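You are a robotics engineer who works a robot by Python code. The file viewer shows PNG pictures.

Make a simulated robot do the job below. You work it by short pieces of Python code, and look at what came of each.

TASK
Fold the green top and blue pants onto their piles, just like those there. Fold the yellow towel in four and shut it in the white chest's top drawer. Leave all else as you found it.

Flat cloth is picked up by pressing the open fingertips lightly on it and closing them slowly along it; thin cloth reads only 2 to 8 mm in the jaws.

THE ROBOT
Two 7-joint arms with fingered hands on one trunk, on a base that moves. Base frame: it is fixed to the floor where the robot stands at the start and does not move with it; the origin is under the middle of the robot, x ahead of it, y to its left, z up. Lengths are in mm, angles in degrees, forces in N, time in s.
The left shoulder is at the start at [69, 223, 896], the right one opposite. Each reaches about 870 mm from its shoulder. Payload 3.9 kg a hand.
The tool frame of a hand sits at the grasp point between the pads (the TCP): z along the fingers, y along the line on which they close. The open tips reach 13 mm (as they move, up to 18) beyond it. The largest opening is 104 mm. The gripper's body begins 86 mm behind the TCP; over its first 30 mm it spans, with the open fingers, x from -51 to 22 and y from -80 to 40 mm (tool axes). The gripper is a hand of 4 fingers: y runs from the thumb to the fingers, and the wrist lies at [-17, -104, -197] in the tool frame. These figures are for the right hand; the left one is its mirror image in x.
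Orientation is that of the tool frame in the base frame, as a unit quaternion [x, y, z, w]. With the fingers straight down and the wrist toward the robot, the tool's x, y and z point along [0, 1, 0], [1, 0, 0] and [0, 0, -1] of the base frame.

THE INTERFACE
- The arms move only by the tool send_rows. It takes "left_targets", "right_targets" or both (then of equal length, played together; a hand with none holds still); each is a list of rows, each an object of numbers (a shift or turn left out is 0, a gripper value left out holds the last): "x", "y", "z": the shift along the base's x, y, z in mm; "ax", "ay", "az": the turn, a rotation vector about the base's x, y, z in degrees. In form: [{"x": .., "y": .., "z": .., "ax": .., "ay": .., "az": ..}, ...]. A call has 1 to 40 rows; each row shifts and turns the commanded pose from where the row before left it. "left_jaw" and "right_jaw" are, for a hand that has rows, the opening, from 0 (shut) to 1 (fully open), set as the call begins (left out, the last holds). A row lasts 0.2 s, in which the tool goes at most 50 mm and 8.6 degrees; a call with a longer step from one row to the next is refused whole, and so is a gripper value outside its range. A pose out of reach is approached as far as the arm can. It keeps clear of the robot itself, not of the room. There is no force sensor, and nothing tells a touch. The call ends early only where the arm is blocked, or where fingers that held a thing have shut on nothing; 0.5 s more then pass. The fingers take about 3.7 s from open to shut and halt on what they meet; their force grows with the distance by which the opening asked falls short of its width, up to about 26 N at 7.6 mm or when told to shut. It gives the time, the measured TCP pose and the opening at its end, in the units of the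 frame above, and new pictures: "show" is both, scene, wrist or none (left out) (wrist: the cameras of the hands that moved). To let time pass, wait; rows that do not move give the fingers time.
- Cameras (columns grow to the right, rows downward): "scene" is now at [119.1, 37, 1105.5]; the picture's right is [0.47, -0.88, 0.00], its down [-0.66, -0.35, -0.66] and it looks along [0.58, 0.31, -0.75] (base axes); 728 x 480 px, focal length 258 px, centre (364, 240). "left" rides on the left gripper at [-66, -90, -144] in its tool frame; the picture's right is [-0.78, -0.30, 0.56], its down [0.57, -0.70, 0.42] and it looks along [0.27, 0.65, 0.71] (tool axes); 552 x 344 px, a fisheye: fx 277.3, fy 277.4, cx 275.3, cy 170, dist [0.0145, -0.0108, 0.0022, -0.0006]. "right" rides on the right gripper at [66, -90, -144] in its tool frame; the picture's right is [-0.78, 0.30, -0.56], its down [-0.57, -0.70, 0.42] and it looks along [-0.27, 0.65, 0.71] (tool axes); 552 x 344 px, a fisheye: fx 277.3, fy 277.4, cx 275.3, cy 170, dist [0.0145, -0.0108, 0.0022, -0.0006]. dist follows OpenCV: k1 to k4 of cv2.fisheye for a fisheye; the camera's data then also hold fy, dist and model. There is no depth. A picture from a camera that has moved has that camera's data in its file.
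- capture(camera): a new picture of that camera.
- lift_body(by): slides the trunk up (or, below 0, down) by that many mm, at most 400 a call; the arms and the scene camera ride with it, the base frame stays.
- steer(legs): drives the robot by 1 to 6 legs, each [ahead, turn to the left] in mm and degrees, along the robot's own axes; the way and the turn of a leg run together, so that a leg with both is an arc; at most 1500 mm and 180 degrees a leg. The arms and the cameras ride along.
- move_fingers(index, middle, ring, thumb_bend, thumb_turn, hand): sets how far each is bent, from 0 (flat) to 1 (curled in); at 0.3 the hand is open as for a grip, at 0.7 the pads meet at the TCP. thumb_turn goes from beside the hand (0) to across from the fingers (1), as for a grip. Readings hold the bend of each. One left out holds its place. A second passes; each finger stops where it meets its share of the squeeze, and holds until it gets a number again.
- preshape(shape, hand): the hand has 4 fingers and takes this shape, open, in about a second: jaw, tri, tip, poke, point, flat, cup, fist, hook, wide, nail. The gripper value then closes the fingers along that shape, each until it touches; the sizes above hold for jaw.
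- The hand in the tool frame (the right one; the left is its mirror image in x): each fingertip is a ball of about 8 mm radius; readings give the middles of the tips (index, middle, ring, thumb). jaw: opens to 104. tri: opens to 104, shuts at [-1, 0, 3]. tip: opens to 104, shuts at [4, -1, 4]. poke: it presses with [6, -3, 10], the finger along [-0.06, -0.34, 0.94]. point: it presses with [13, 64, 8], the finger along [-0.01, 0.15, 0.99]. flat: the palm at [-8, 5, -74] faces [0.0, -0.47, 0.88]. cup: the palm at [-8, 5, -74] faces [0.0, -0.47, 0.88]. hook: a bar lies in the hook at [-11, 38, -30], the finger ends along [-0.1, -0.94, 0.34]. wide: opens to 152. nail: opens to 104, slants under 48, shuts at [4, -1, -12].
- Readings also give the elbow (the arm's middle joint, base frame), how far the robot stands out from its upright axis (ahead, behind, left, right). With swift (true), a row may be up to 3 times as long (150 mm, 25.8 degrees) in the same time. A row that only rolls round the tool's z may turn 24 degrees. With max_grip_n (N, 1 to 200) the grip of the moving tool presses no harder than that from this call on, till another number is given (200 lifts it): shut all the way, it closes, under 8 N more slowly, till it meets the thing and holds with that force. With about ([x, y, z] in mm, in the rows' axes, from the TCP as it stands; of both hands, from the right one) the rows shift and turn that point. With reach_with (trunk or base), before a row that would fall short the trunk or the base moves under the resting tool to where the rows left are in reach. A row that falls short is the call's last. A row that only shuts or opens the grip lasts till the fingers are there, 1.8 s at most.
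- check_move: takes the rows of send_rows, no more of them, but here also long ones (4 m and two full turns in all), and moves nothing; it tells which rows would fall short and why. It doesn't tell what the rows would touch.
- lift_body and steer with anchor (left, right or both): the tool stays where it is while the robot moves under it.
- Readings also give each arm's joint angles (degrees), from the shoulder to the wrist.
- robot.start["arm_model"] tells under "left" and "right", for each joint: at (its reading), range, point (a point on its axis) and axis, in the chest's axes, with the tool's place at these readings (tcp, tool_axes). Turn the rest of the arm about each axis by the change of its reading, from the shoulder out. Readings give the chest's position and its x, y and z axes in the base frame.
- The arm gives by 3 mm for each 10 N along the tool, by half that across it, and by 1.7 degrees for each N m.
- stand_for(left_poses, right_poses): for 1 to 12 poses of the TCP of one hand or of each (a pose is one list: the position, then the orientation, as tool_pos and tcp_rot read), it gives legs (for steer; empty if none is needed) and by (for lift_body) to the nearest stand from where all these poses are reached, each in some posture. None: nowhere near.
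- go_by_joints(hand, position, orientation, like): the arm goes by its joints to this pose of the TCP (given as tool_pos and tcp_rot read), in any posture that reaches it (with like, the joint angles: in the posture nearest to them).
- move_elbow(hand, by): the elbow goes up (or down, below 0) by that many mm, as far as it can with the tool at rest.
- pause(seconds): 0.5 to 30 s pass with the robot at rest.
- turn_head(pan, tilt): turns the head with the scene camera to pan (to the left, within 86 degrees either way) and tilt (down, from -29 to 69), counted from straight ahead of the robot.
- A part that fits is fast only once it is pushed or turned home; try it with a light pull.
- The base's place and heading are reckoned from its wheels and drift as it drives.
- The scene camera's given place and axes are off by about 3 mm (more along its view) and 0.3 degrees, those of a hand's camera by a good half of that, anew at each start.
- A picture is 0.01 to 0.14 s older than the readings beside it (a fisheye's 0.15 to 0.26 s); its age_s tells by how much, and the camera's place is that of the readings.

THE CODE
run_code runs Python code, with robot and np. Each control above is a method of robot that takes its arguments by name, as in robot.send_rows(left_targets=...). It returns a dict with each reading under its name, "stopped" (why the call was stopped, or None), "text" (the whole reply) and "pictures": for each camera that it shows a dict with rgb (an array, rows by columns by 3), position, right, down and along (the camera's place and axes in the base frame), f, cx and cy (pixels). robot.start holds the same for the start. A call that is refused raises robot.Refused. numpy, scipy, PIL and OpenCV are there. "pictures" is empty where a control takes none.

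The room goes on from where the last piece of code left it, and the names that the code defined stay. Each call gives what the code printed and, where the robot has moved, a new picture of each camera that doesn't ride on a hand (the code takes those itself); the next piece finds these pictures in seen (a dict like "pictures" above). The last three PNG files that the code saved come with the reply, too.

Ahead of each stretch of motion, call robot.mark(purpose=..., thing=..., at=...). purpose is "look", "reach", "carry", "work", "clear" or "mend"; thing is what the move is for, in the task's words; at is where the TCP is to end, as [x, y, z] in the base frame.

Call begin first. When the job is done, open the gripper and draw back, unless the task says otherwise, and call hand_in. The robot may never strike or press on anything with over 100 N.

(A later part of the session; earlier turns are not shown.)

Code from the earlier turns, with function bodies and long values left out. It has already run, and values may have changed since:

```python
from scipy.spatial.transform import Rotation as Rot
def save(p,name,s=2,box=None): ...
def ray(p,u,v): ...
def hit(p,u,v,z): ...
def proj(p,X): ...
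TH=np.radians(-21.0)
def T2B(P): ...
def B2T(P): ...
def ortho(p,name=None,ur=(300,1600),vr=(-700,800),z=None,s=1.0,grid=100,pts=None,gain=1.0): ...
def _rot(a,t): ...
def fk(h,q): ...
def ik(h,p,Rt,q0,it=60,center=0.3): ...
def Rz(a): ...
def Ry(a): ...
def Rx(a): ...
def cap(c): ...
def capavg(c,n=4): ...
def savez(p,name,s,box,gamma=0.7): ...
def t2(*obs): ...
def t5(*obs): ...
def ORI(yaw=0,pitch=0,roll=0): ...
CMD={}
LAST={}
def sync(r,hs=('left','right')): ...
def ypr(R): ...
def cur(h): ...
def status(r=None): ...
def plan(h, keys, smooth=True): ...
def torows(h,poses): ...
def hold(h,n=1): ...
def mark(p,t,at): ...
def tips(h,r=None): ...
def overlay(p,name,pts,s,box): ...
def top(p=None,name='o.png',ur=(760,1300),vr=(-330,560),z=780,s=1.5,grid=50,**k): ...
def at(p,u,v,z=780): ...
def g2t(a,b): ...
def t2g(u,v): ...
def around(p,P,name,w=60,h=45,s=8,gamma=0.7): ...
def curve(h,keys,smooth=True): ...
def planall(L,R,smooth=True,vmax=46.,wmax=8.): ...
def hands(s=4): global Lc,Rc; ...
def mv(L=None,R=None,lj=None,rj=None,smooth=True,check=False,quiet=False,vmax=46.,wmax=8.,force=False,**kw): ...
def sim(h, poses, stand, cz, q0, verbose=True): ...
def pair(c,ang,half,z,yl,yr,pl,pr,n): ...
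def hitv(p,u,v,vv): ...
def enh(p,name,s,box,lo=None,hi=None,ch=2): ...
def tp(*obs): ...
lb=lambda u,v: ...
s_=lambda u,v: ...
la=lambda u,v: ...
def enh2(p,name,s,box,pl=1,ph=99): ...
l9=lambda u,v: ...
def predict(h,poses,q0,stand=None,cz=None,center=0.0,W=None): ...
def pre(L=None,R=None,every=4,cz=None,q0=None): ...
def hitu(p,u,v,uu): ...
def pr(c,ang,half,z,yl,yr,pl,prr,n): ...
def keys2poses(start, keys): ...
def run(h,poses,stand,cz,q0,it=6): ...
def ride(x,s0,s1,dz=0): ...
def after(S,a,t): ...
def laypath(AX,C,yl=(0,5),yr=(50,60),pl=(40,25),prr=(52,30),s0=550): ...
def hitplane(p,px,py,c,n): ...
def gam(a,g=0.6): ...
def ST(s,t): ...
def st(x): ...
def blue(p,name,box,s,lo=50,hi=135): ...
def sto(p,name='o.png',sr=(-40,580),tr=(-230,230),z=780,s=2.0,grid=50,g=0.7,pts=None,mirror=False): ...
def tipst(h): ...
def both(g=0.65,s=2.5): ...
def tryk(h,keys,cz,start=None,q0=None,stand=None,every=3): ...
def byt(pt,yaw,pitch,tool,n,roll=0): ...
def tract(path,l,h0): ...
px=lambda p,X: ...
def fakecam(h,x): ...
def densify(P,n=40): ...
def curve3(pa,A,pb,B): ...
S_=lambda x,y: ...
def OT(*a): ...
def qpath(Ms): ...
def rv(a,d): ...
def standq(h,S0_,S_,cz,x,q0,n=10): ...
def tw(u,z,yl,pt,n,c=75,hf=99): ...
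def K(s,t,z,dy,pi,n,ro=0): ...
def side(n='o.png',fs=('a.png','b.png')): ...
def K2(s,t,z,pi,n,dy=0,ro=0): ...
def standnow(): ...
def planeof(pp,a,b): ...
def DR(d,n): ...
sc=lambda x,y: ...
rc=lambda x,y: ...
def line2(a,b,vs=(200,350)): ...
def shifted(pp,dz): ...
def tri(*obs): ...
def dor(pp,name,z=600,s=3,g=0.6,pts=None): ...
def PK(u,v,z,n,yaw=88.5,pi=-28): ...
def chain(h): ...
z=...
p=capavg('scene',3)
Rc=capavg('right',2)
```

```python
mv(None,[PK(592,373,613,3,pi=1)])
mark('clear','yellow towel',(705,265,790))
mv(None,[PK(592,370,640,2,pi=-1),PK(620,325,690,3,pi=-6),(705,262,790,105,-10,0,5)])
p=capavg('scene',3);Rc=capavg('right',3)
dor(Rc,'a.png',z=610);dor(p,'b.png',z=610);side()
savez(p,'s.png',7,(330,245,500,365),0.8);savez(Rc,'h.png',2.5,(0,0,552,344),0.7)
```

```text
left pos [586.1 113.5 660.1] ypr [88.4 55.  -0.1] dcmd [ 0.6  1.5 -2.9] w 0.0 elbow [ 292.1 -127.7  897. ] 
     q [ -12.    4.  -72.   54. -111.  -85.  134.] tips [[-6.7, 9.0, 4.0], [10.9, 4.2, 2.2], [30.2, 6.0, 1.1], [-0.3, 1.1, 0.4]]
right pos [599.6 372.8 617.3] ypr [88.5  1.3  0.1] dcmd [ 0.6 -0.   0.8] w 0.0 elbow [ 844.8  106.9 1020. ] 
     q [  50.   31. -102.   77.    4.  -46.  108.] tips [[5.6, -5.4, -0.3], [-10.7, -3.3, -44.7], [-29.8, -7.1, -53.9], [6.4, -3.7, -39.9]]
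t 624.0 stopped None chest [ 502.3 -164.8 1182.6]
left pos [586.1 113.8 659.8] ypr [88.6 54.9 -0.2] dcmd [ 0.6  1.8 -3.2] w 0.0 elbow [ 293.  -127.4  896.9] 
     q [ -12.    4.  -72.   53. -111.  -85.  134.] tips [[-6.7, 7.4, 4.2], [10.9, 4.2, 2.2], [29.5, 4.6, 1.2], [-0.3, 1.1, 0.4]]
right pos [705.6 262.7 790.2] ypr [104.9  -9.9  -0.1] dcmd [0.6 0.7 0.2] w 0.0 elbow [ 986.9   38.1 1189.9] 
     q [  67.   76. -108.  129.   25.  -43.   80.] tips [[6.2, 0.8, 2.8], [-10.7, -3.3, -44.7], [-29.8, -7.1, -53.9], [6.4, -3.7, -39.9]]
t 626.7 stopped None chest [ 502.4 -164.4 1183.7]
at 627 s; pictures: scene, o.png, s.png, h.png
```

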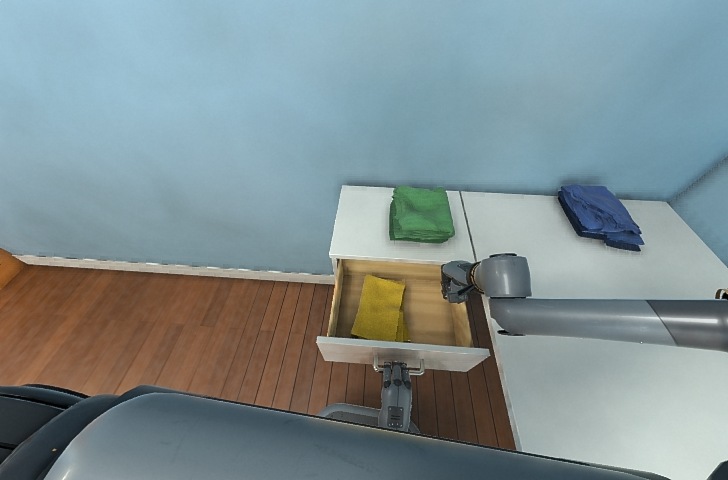

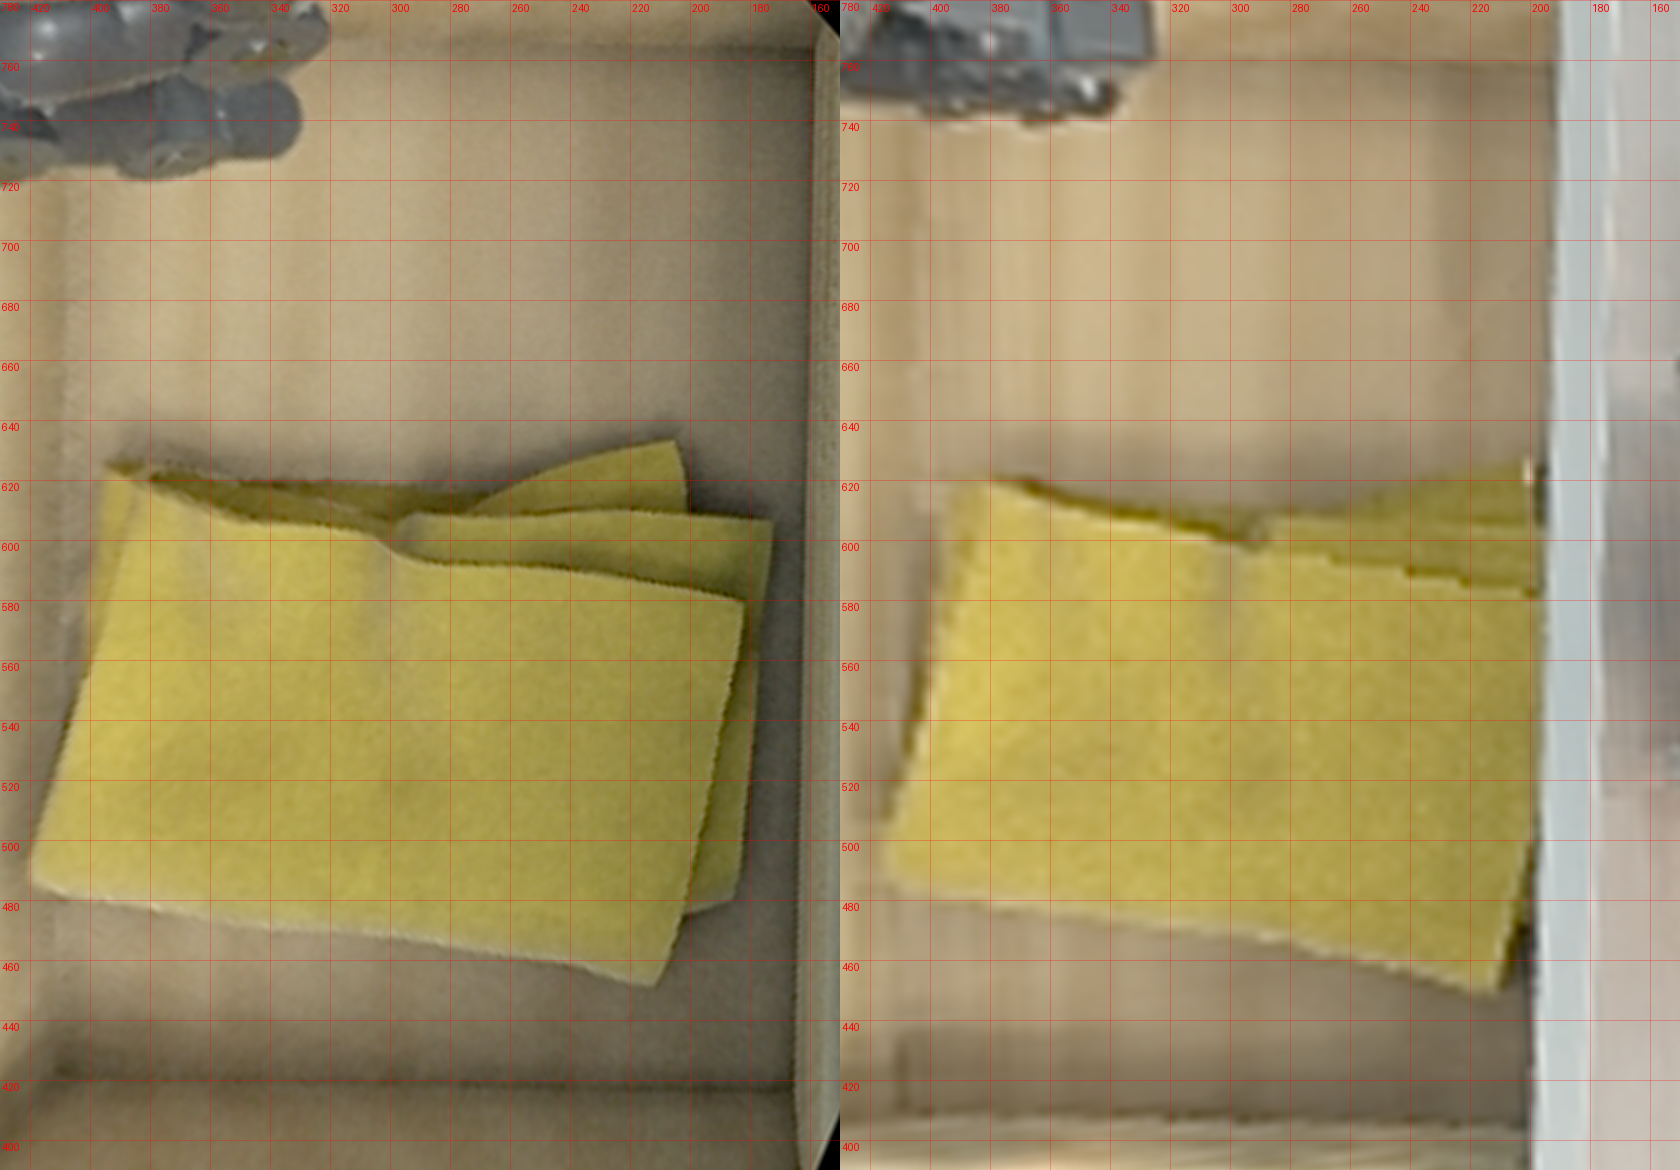

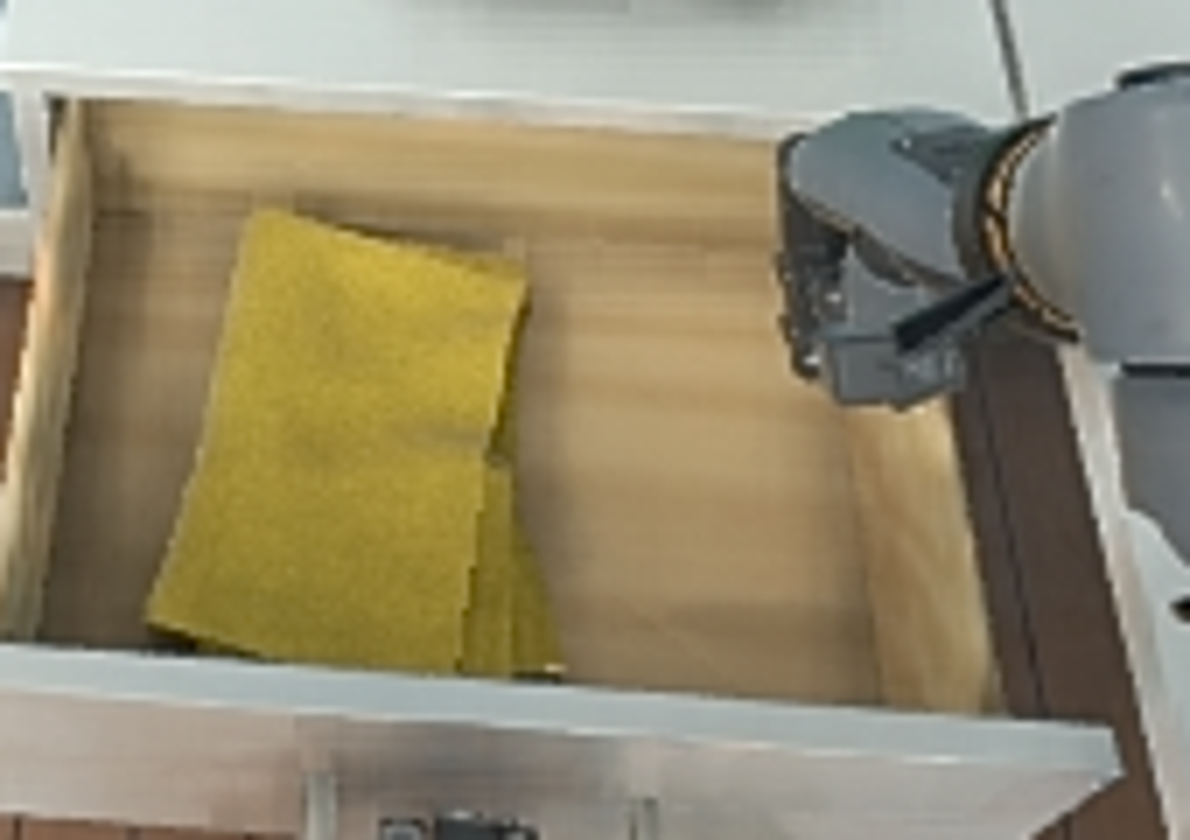

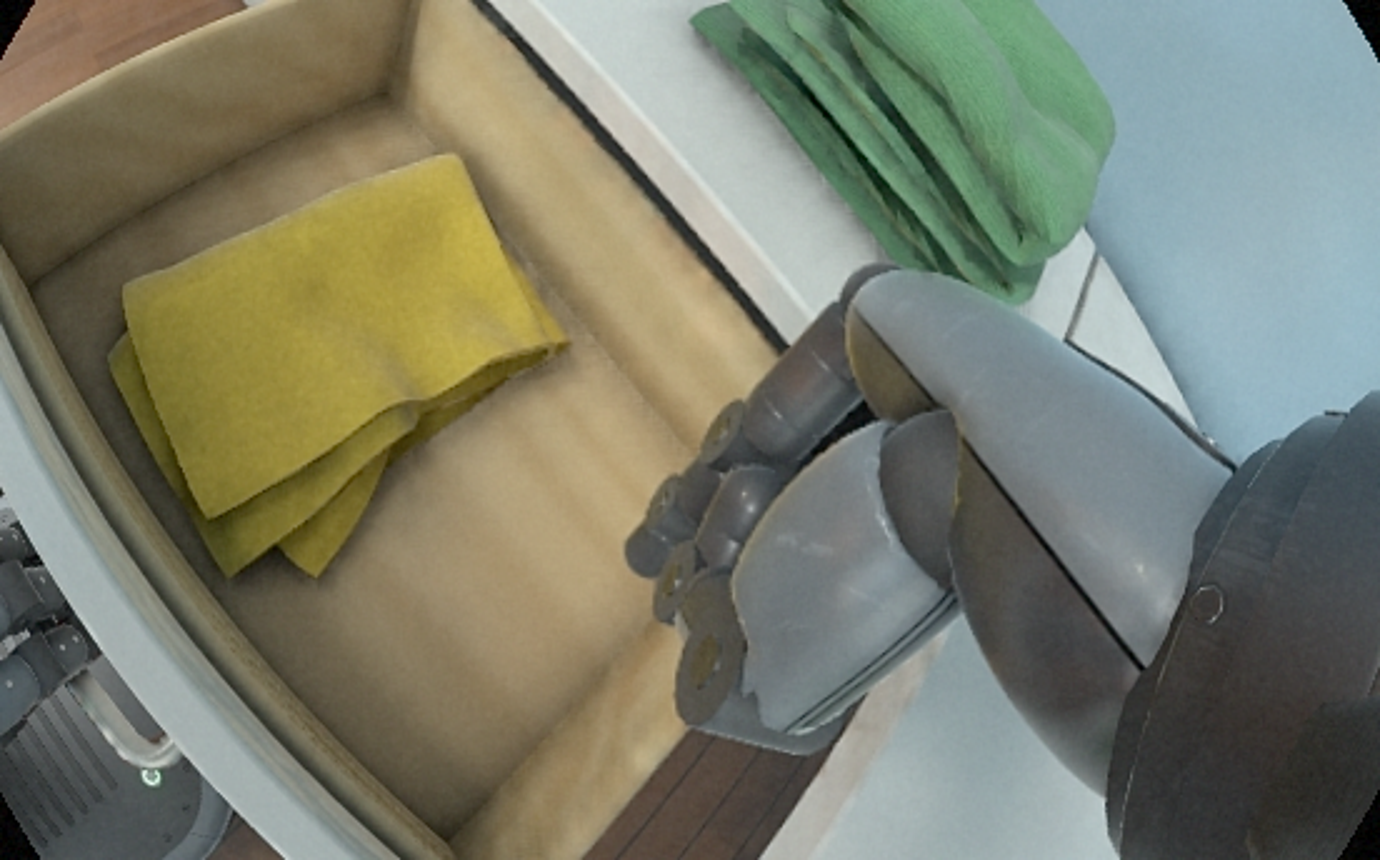

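```python
Rc=capavg('right',8)
savez(Rc,'h.png',9,(70,115,240,240),0.6)
print(tri((Rc,317/2.5,575/2.5),(p,330+562/7,245+668/7)), at(Rc,317/2.5,575/2.5,602),at(Rc,232/2.5,577/2.5,605),at(Rc,210/2.5,517/2.5,615))
```

```text
(array([631.5, 208.4, 581.4]), np.float64(0.2)) [632.8 207.1 602. ] [606.9 174.4 605. ] [580.9 184.  615. ]
at 627 s; pictures: h.png
```

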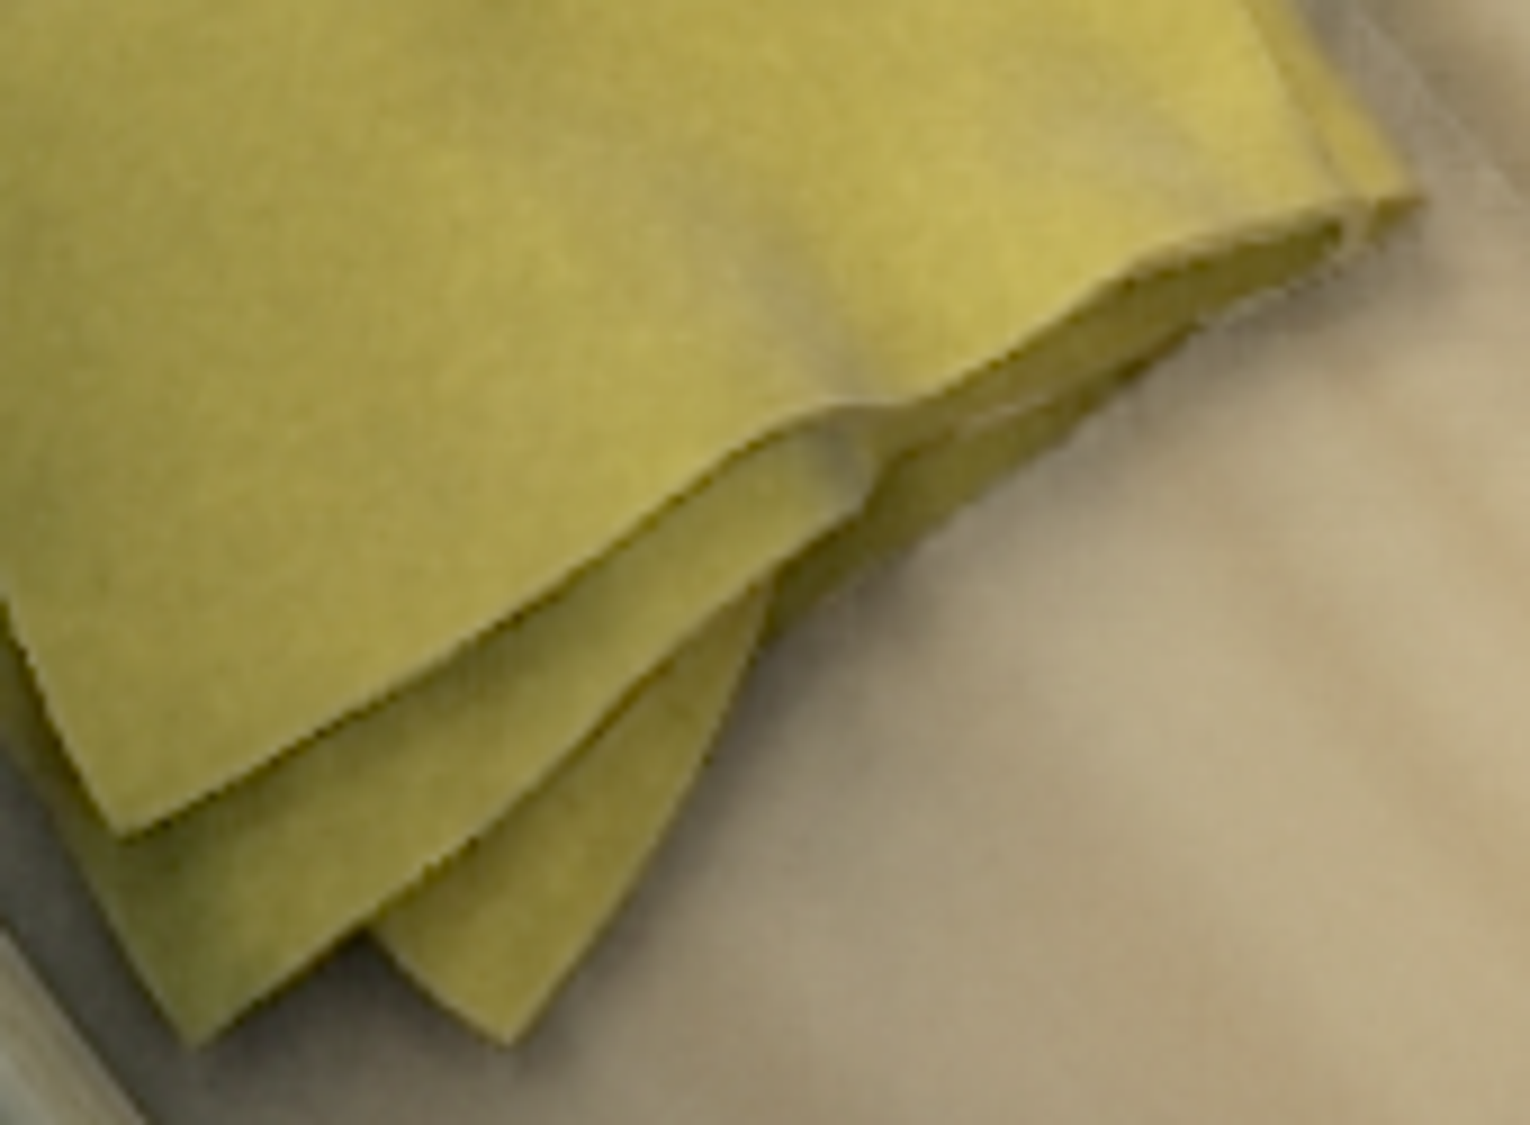

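```python
SN=standnow()
L1=[(586,113,661,88.5,55,0,2),(586,88,678,88.5,55,0,3)]
L2=[(572,85,740,82,40,0,3),(548,135,782,62,18,0,4),(524,240,772,38,0,2,4),(517,305,690,22,-6,4,3),(517,312,645,20,-6,4,2)]
q=tryk('left',L1+L2+[(517,312,620,20,-6,4,2)],1183,stand=SN,every=2)
mv(L1+L2+[(517,312,620,20,-6,4,2)],None,check=True)
AM=robot.start['arm_model']
```

```text
left 0 [586. 112. 662.  88.  55.   0.] q [ -12.    4.  -72.   54. -111.  -85.  133.] e 0 elbow [ 291. -128.  897.]
left 2 [586. 105. 667.  88.  55.   0.] q [ -13.    4.  -73.   56. -111.  -85.  132.] e 0 elbow [ 289. -133.  898.]
left 4 [586.  88. 678.  88.  55.   0.] q [ -15.    6.  -74.   59. -112.  -86.  130.] e 0 elbow [ 282. -144.  900.]
left 6 [577.  86. 719.  84.  45.   0.] q [ -20.   17.  -75.   84. -105.  -73.  116.] e 0 elbow [ 224. -166.  913.]
left 8 [566.  98. 750.  77.  34.   0.] q [-23.  26. -72. 103. -92. -60. 101.] e 0 elbow [ 183. -176.  930.]
left 10 [554. 122. 772.  67.  24.   0.] q [-24.  30. -67. 118. -67. -48.  74.] e 0 elbow [ 161. -176.  940.]
left 12 [542. 161. 780.  56.  14.   0.] q [-13.  34. -64. 127. -32. -53.  47.] e 0 elbow [ 146. -120.  932.]
left 14 [530. 214. 774.  44.   4.   2.] q [  4.  39. -60. 128.  -0. -58.  32.] e 0 elbow [130. -25. 943.]
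left 16 [522. 262. 745.  33.  -2.   3.] q [ 17.  41. -60. 118.  21. -56.  19.] e 0 elbow [133.  42. 964.]
left 18 [517. 305. 690.  22.  -6.   4.] q [ 27.  38. -65. 102.  35. -48.   3.] e 0 elbow [155.  87. 977.]
left 20 [517. 312. 645.  20.  -6.   4.] q [ 28.  35. -68.  93.  37. -42.  -2.] e 0 elbow [172.  90. 969.]
left 22 [517. 312. 620.  20.  -6.   4.] q [ 28.  32. -69.  88.  37. -39.  -4.] e 0 elbow [182.  88. 962.]
left 22 [517. 312. 620.  20.  -6.   4.] q [ 28.  32. -69.  88.  37. -39.  -4.] e 0 elbow [182.  88. 962.]
rows 23 | every row is in reach
at 627 s; pictures: scene
```

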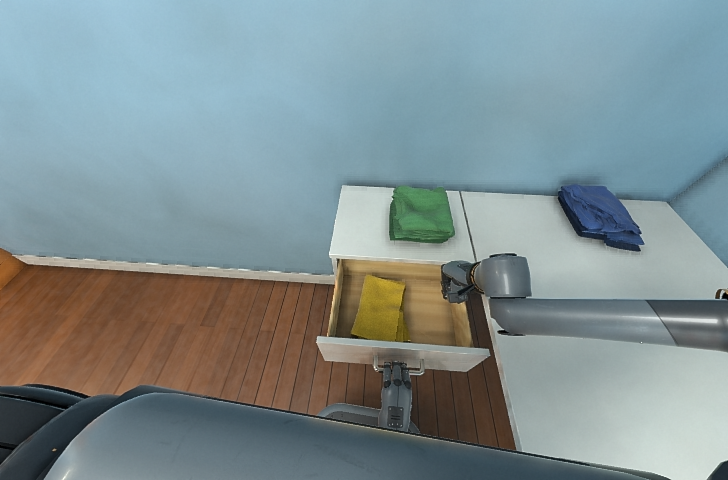

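```python
def body(h,q,cz=1183):
    S=SN;Rb=Rz(np.degrees(TH)+S[2]);ob=T2B([S[0],S[1],cz]);X,R_,P,A=fk(h,np.array(q,float))
    Wd=lambda x:B2T(Rb@x+ob);Dd=lambda d:Rz(S[2])@d
    return Wd(X),Rz(S[2])@R_,np.array([Wd(x) for x in P]),np.array([Dd(a) for a in A])
X,R_,P,A=body('right',[47,40,-103,87,-10,-52,117]);print(X,np.round(P[3:]),np.round(A[4:],2))
X,R_,P,A=body('left',q);print(X,np.round(P[3:]),np.round(A[4:],2))
qr=tryk('right',[PK(627,213,660,6,yaw=84),PK(627,213,605,2,yaw=84),PK(608,180,605,3,yaw=70)],1183,stand=SN,every=3)
X,R_,P,A=body('right',qr);print(X,np.round(P[3:]),np.round(A[4:],2))
```

```text
[636.5 351.8 639.3] [[ 887.   86. 1029.]
 [ 831.  128.  940.]
 [ 646.  218.  818.]
 [ 648.  258.  780.]] [[-0.7  0.2 -0.7]
 [-0.4  0.6  0.6]
 [ 0.   0.7 -0.7]]
[517. 312. 620.] [[182.  88. 962.]
 [261. 143. 903.]
 [438. 286. 827.]
 [463. 299. 780.]] [[-0.9 -0.4  0.3]
 [ 0.4 -0.9 -0. ]
 [-0.5 -0.2  0.9]]
right 0 [693. 254. 769. 102. -13.   0.] q [  66.   71. -108.  127.   27.  -47.   84.] e 0 elbow [ 976.   55. 1174.]
right 3 [658. 230. 705.  91. -22.   0.] q [  61.   57. -108.  118.   34.  -54.   93.] e 0 elbow [ 940.   91. 1125.]
right 6 [634. 214. 636.  84. -28.   0.] q [  56.   46. -108.  105.   38.  -52.   97.] e 0 elbow [ 904.  103. 1075.]
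right 9 [621. 191. 608.  75. -28.   0.] q [  50.   43. -107.  103.   33.  -55.  108.] e 0 elbow [ 897.   89. 1045.]
right 10 [615. 179. 608.  70. -28.   0.] q [  48.   43. -106.  104.   31.  -58.  114.] e 0 elbow [ 898.   83. 1038.]
[615.1 179.1 608.1] [[ 898.   83. 1038.]
 [ 823.  106.  957.]
 [ 631.  173.  831.]
 [ 634.  182.  776.]] [[-0.8  0.  -0.6]
 [-0.1  1.   0.1]
 [ 0.1  0.1 -1. ]]
at 627 s; pictures: none, as the robot has not moved
```

```python
mark('mend','yellow towel',(508,312,620))
mv([(586,113,660.5,88.5,55,0,4),(586,88,678,88.5,55,0,3)],None,lj=0.3,quiet=True)
L=[(572,85,742,82,40,0,3),(546,135,790,62,18,0,4),(518,240,778,38,0,2,4),(508,305,690,22,-6,4,3),(508,312,645,20,-6,4,2)]
R=[tuple(cur('right'))+(7,),PK(650,225,700,5,yaw=90,pi=-22),PK(627,212,640,4,yaw=84)]
mv(L,R)
p=capavg('scene',3);Rc=capavg('right',3);Lc=capavg('left',3)
dor(Rc,'a.png',z=603,pts=[B2T(tips('right')[0])]);dor(Lc,'b.png',z=612,pts=[B2T(x) for x in tips('left')]);side()
savez(p,'s.png',6,(300,230,500,380),0.8);both(0.7,2)
```

```text
left pos [508.1 313.  643. ] ypr [20.  -6.1  3.9] dcmd [ 0.1  1.  -2. ] w 30.2 elbow [167.7  84.7 969.1] 
     q [ 27.  35. -66.  93.  38. -42.  -4.] tips [[-9.4, 22.8, 4.4], [11.0, 23.2, 3.5], [31.2, 23.4, 0.4], [-0.2, -23.8, 3.3]]
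right pos [634.8 213.4 643.4] ypr [ 84.3 -27.9   0.3] dcmd [0.7 0.5 0.3] w 0.0 elbow [ 907.8  102.  1080.9] 
     q [  56.   47. -108.  107.   38.  -52.   97.] tips [[6.2, 0.8, 2.8], [-10.7, -3.3, -44.7], [-29.8, -7.1, -53.9], [6.4, -3.7, -39.9]]
t 632.1 stopped None chest [ 502.5 -164.7 1183.7]
at 632 s; pictures: scene, o.png, s.png, h.png
```

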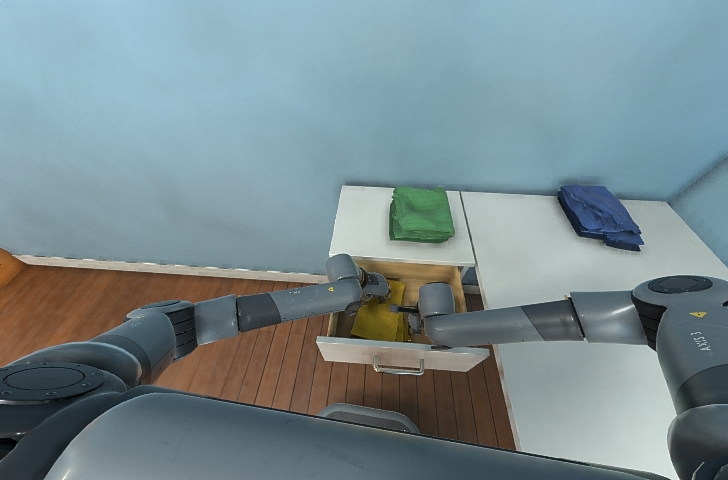

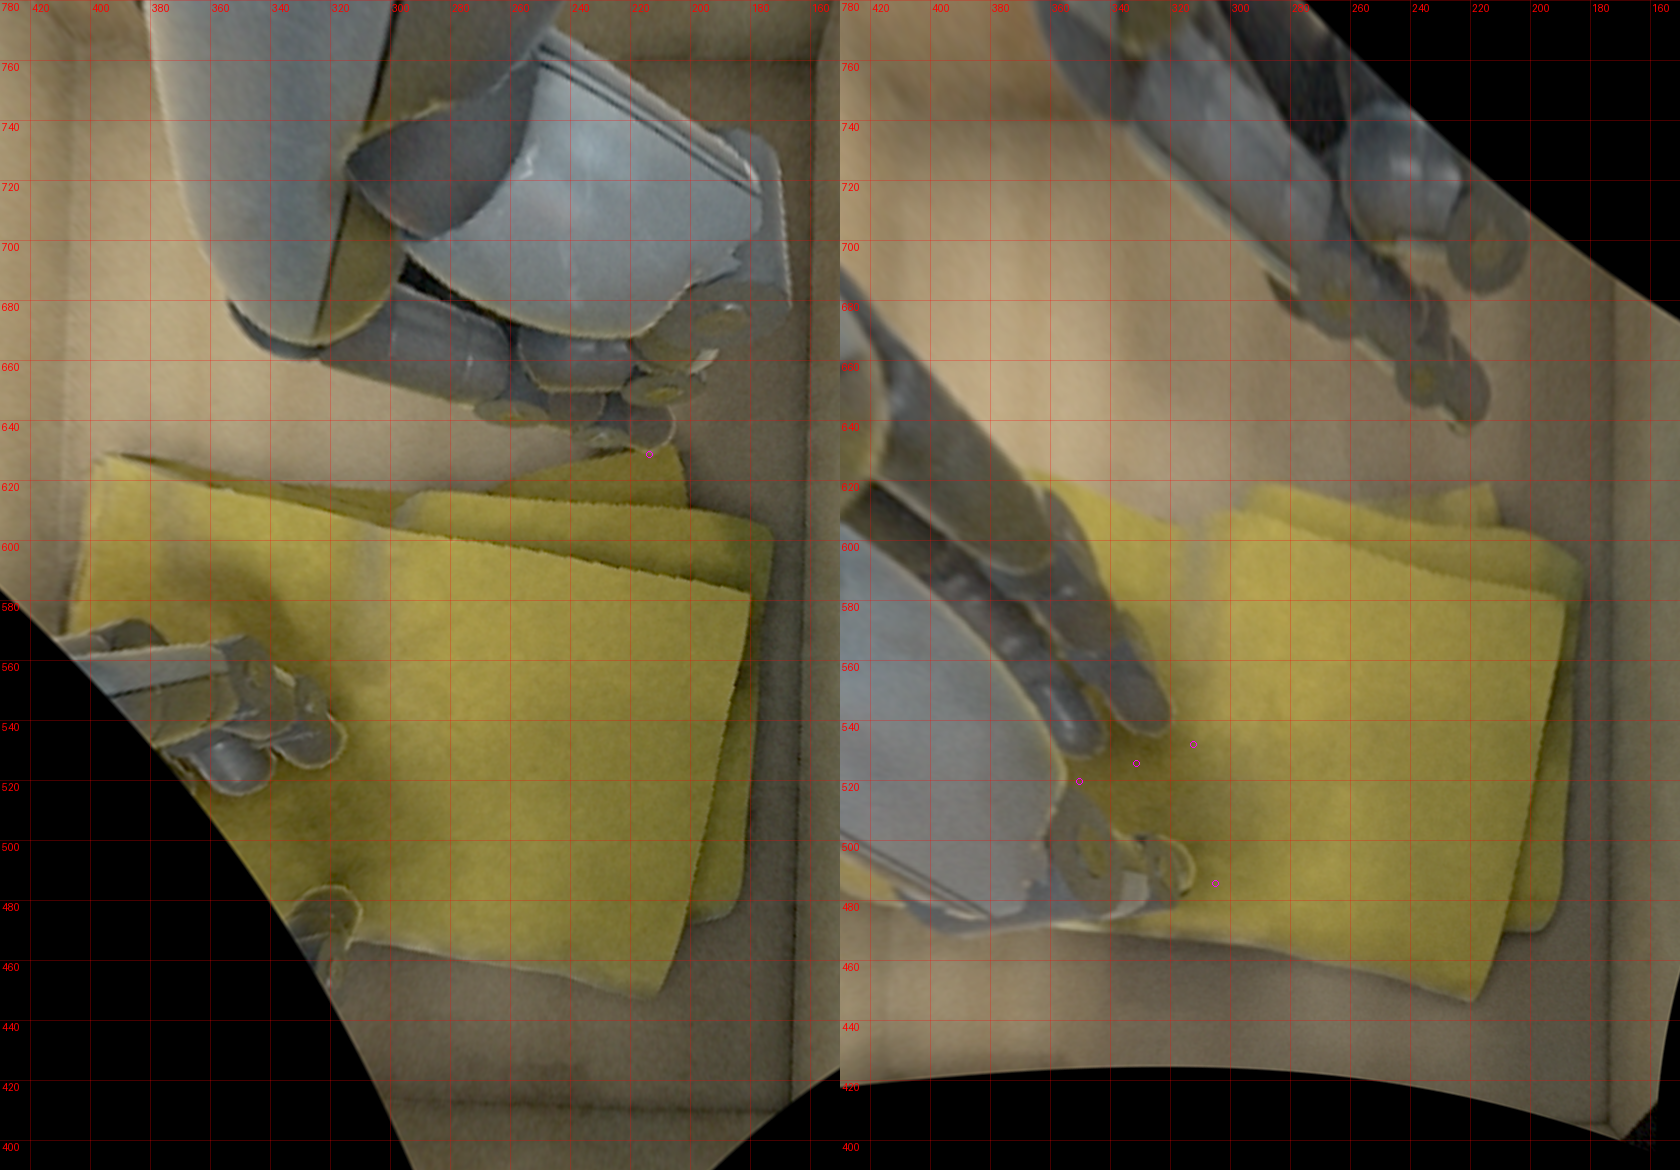

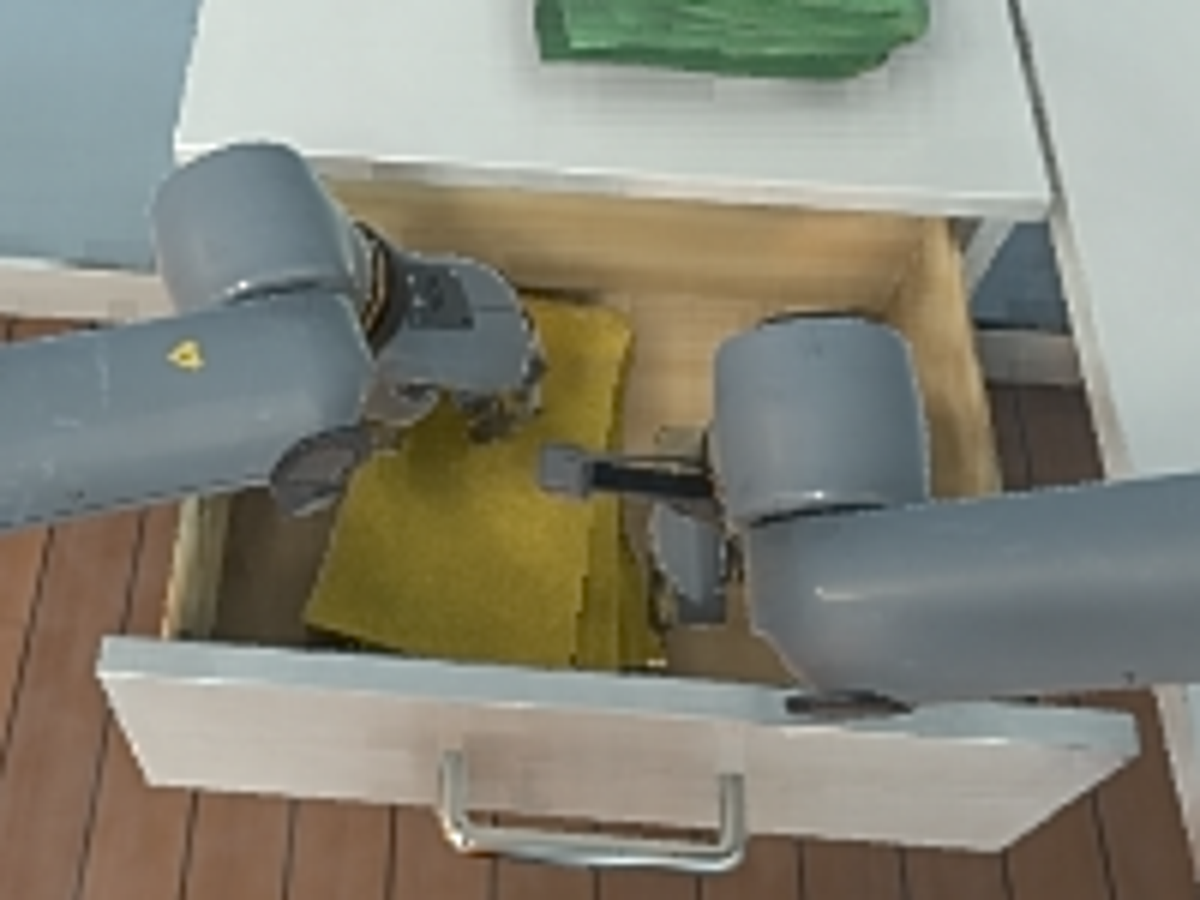

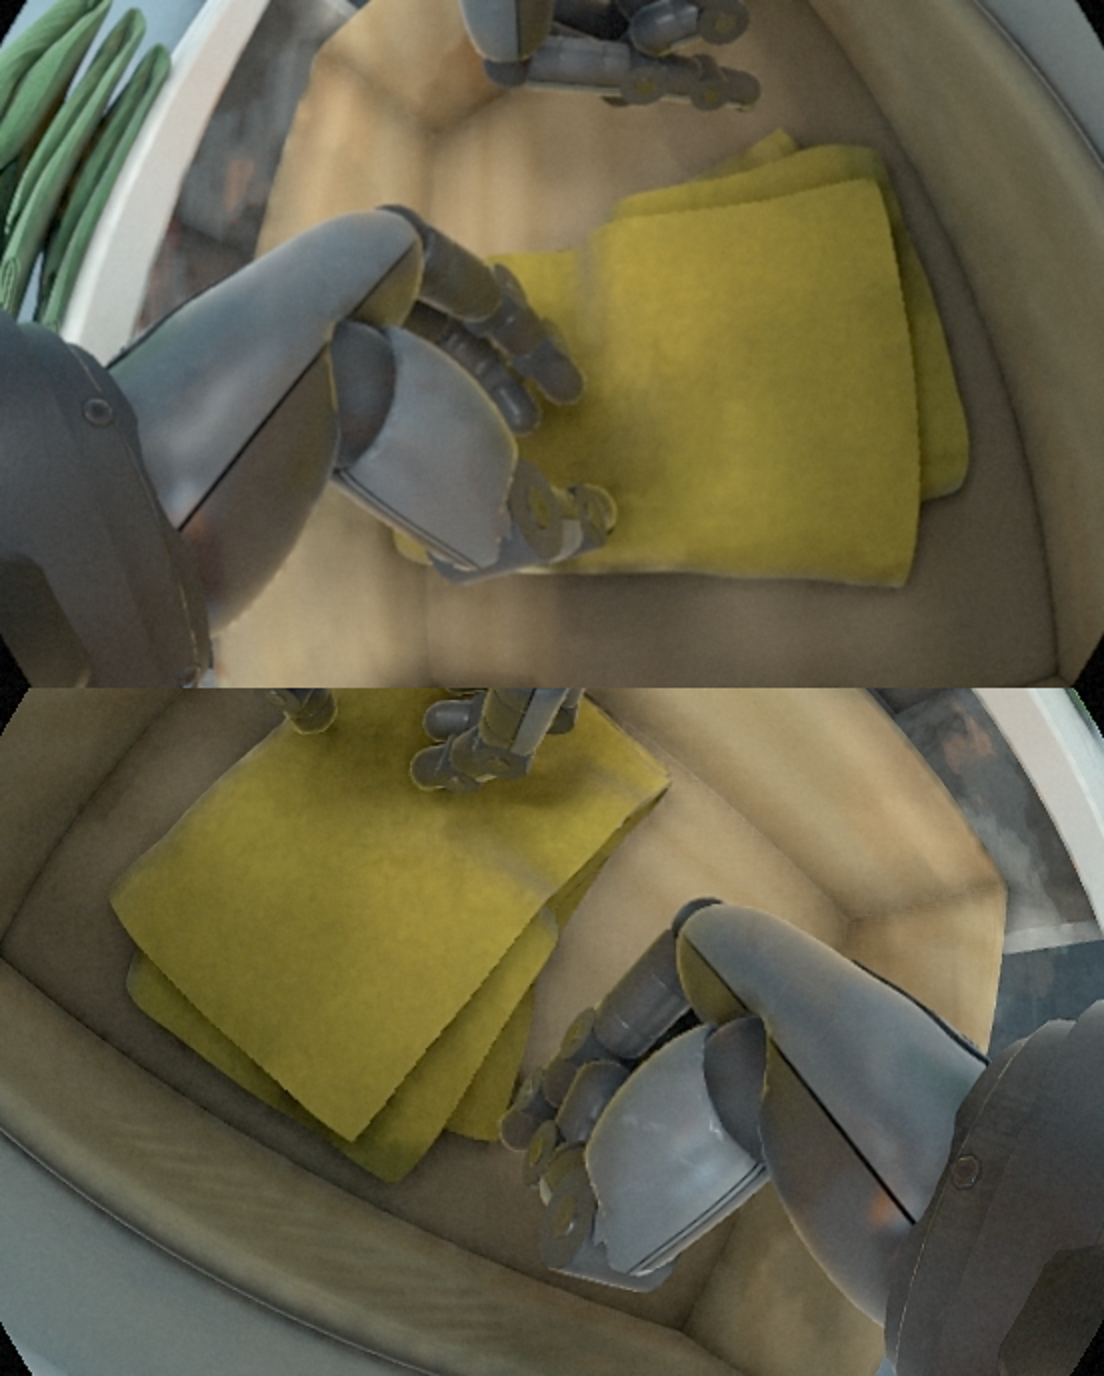

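```python
TIP=np.array([6.5,0.8,3.2])
mv([(513,315,629,20,-4,3,3)],[PK(623.5,214,612,3,yaw=84)],quiet=True)
print(B2T(LAST['left_tool_pos']),B2T(tips('right')[0]))
for z in (625,621,617):
    mv([(513,315,z,20,-3,2,1)],[PK(623.5,214,605,1,yaw=84)],quiet=True)
    e=B2T(np.array(LAST['left_tool_pos'])-CMD['left'][0]);print(z,e,[round(x[2],1) for x in tips('left')],B2T(tips('right')[0]))
    if e[2]>1.5: break
Rc=capavg('right',2);Lc=capavg('left',2);both(0.7,2)
```

```text
[512.9 315.7 627.4] [624.  213.9 612.4]
625 [ 0.7  0.7 -0.2] [np.float64(618.8), np.float64(620.5), np.float64(624.4), np.float64(623.0)] [623.  213.2 607.1]
621 [0.8 1.1 0.8] [np.float64(615.9), np.float64(617.5), np.float64(621.3), np.float64(620.5)] [623.1 213.3 607.2]
617 [1.5 1.4 2.6] [np.float64(615.3), np.float64(616.0), np.float64(619.0), np.float64(619.4)] [623.2 213.3 607.1]
at 635 s; pictures: scene, h.png
```

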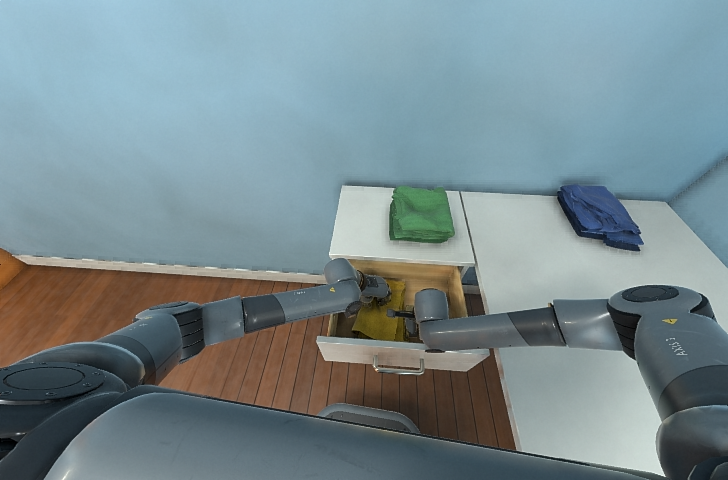

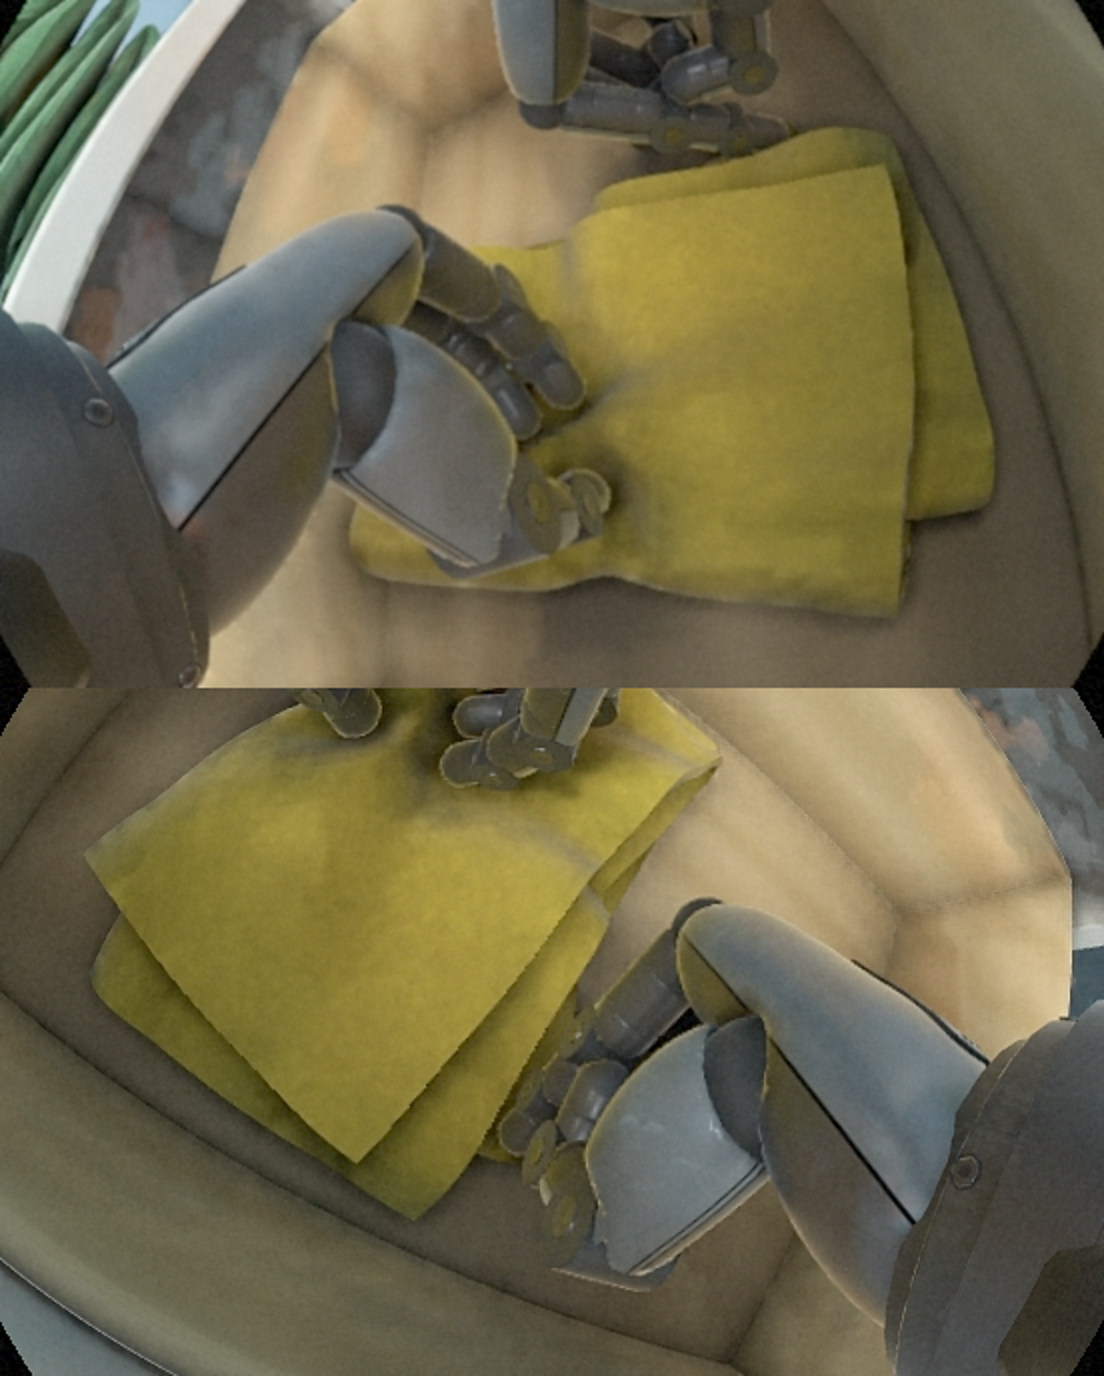

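```python
mv(None,[PK(617,197,604.5,2,yaw=77,pi=-30),PK(604,179,604.5,3,yaw=68,pi=-33)])
print(B2T(tips('right')[0]))
Rc=capavg('right',3);Lc=capavg('left',3)
dor(Rc,'a.png',z=606,pts=[B2T(tips('right')[0])]);dor(Lc,'b.png',z=612);side();both(0.7,2)
```

```text
left pos [515.5 316.8 620. ] ypr [19.8 -2.7  2.3] dcmd [2.5 1.8 3. ] w 24.1 elbow [178.3  85.3 963.2] 
     q [ 27.  33. -67.  87.  43. -36.  -8.] tips [[-8.6, 19.8, 4.1], [10.9, 19.1, 3.5], [31.0, 14.5, -0.1], [0.1, -19.7, 2.7]]
right pos [610.9 179.2 609.6] ypr [ 68.2 -32.9   0.5] dcmd [0.5 1.7 2. ] w 0.0 elbow [ 895.8   88.8 1043.1] 
     q [  49.   43. -105.  103.   39.  -55.  110.] tips [[6.6, -1.1, 3.5], [-10.7, -3.3, -44.7], [-29.8, -7.1, -53.9], [6.4, -3.7, -39.9]]
t 636.7 stopped None chest [ 502.5 -165.7 1183. ]
[603.7 179.1 607.3]
at 637 s; pictures: scene, b.png, o.png, h.png
```

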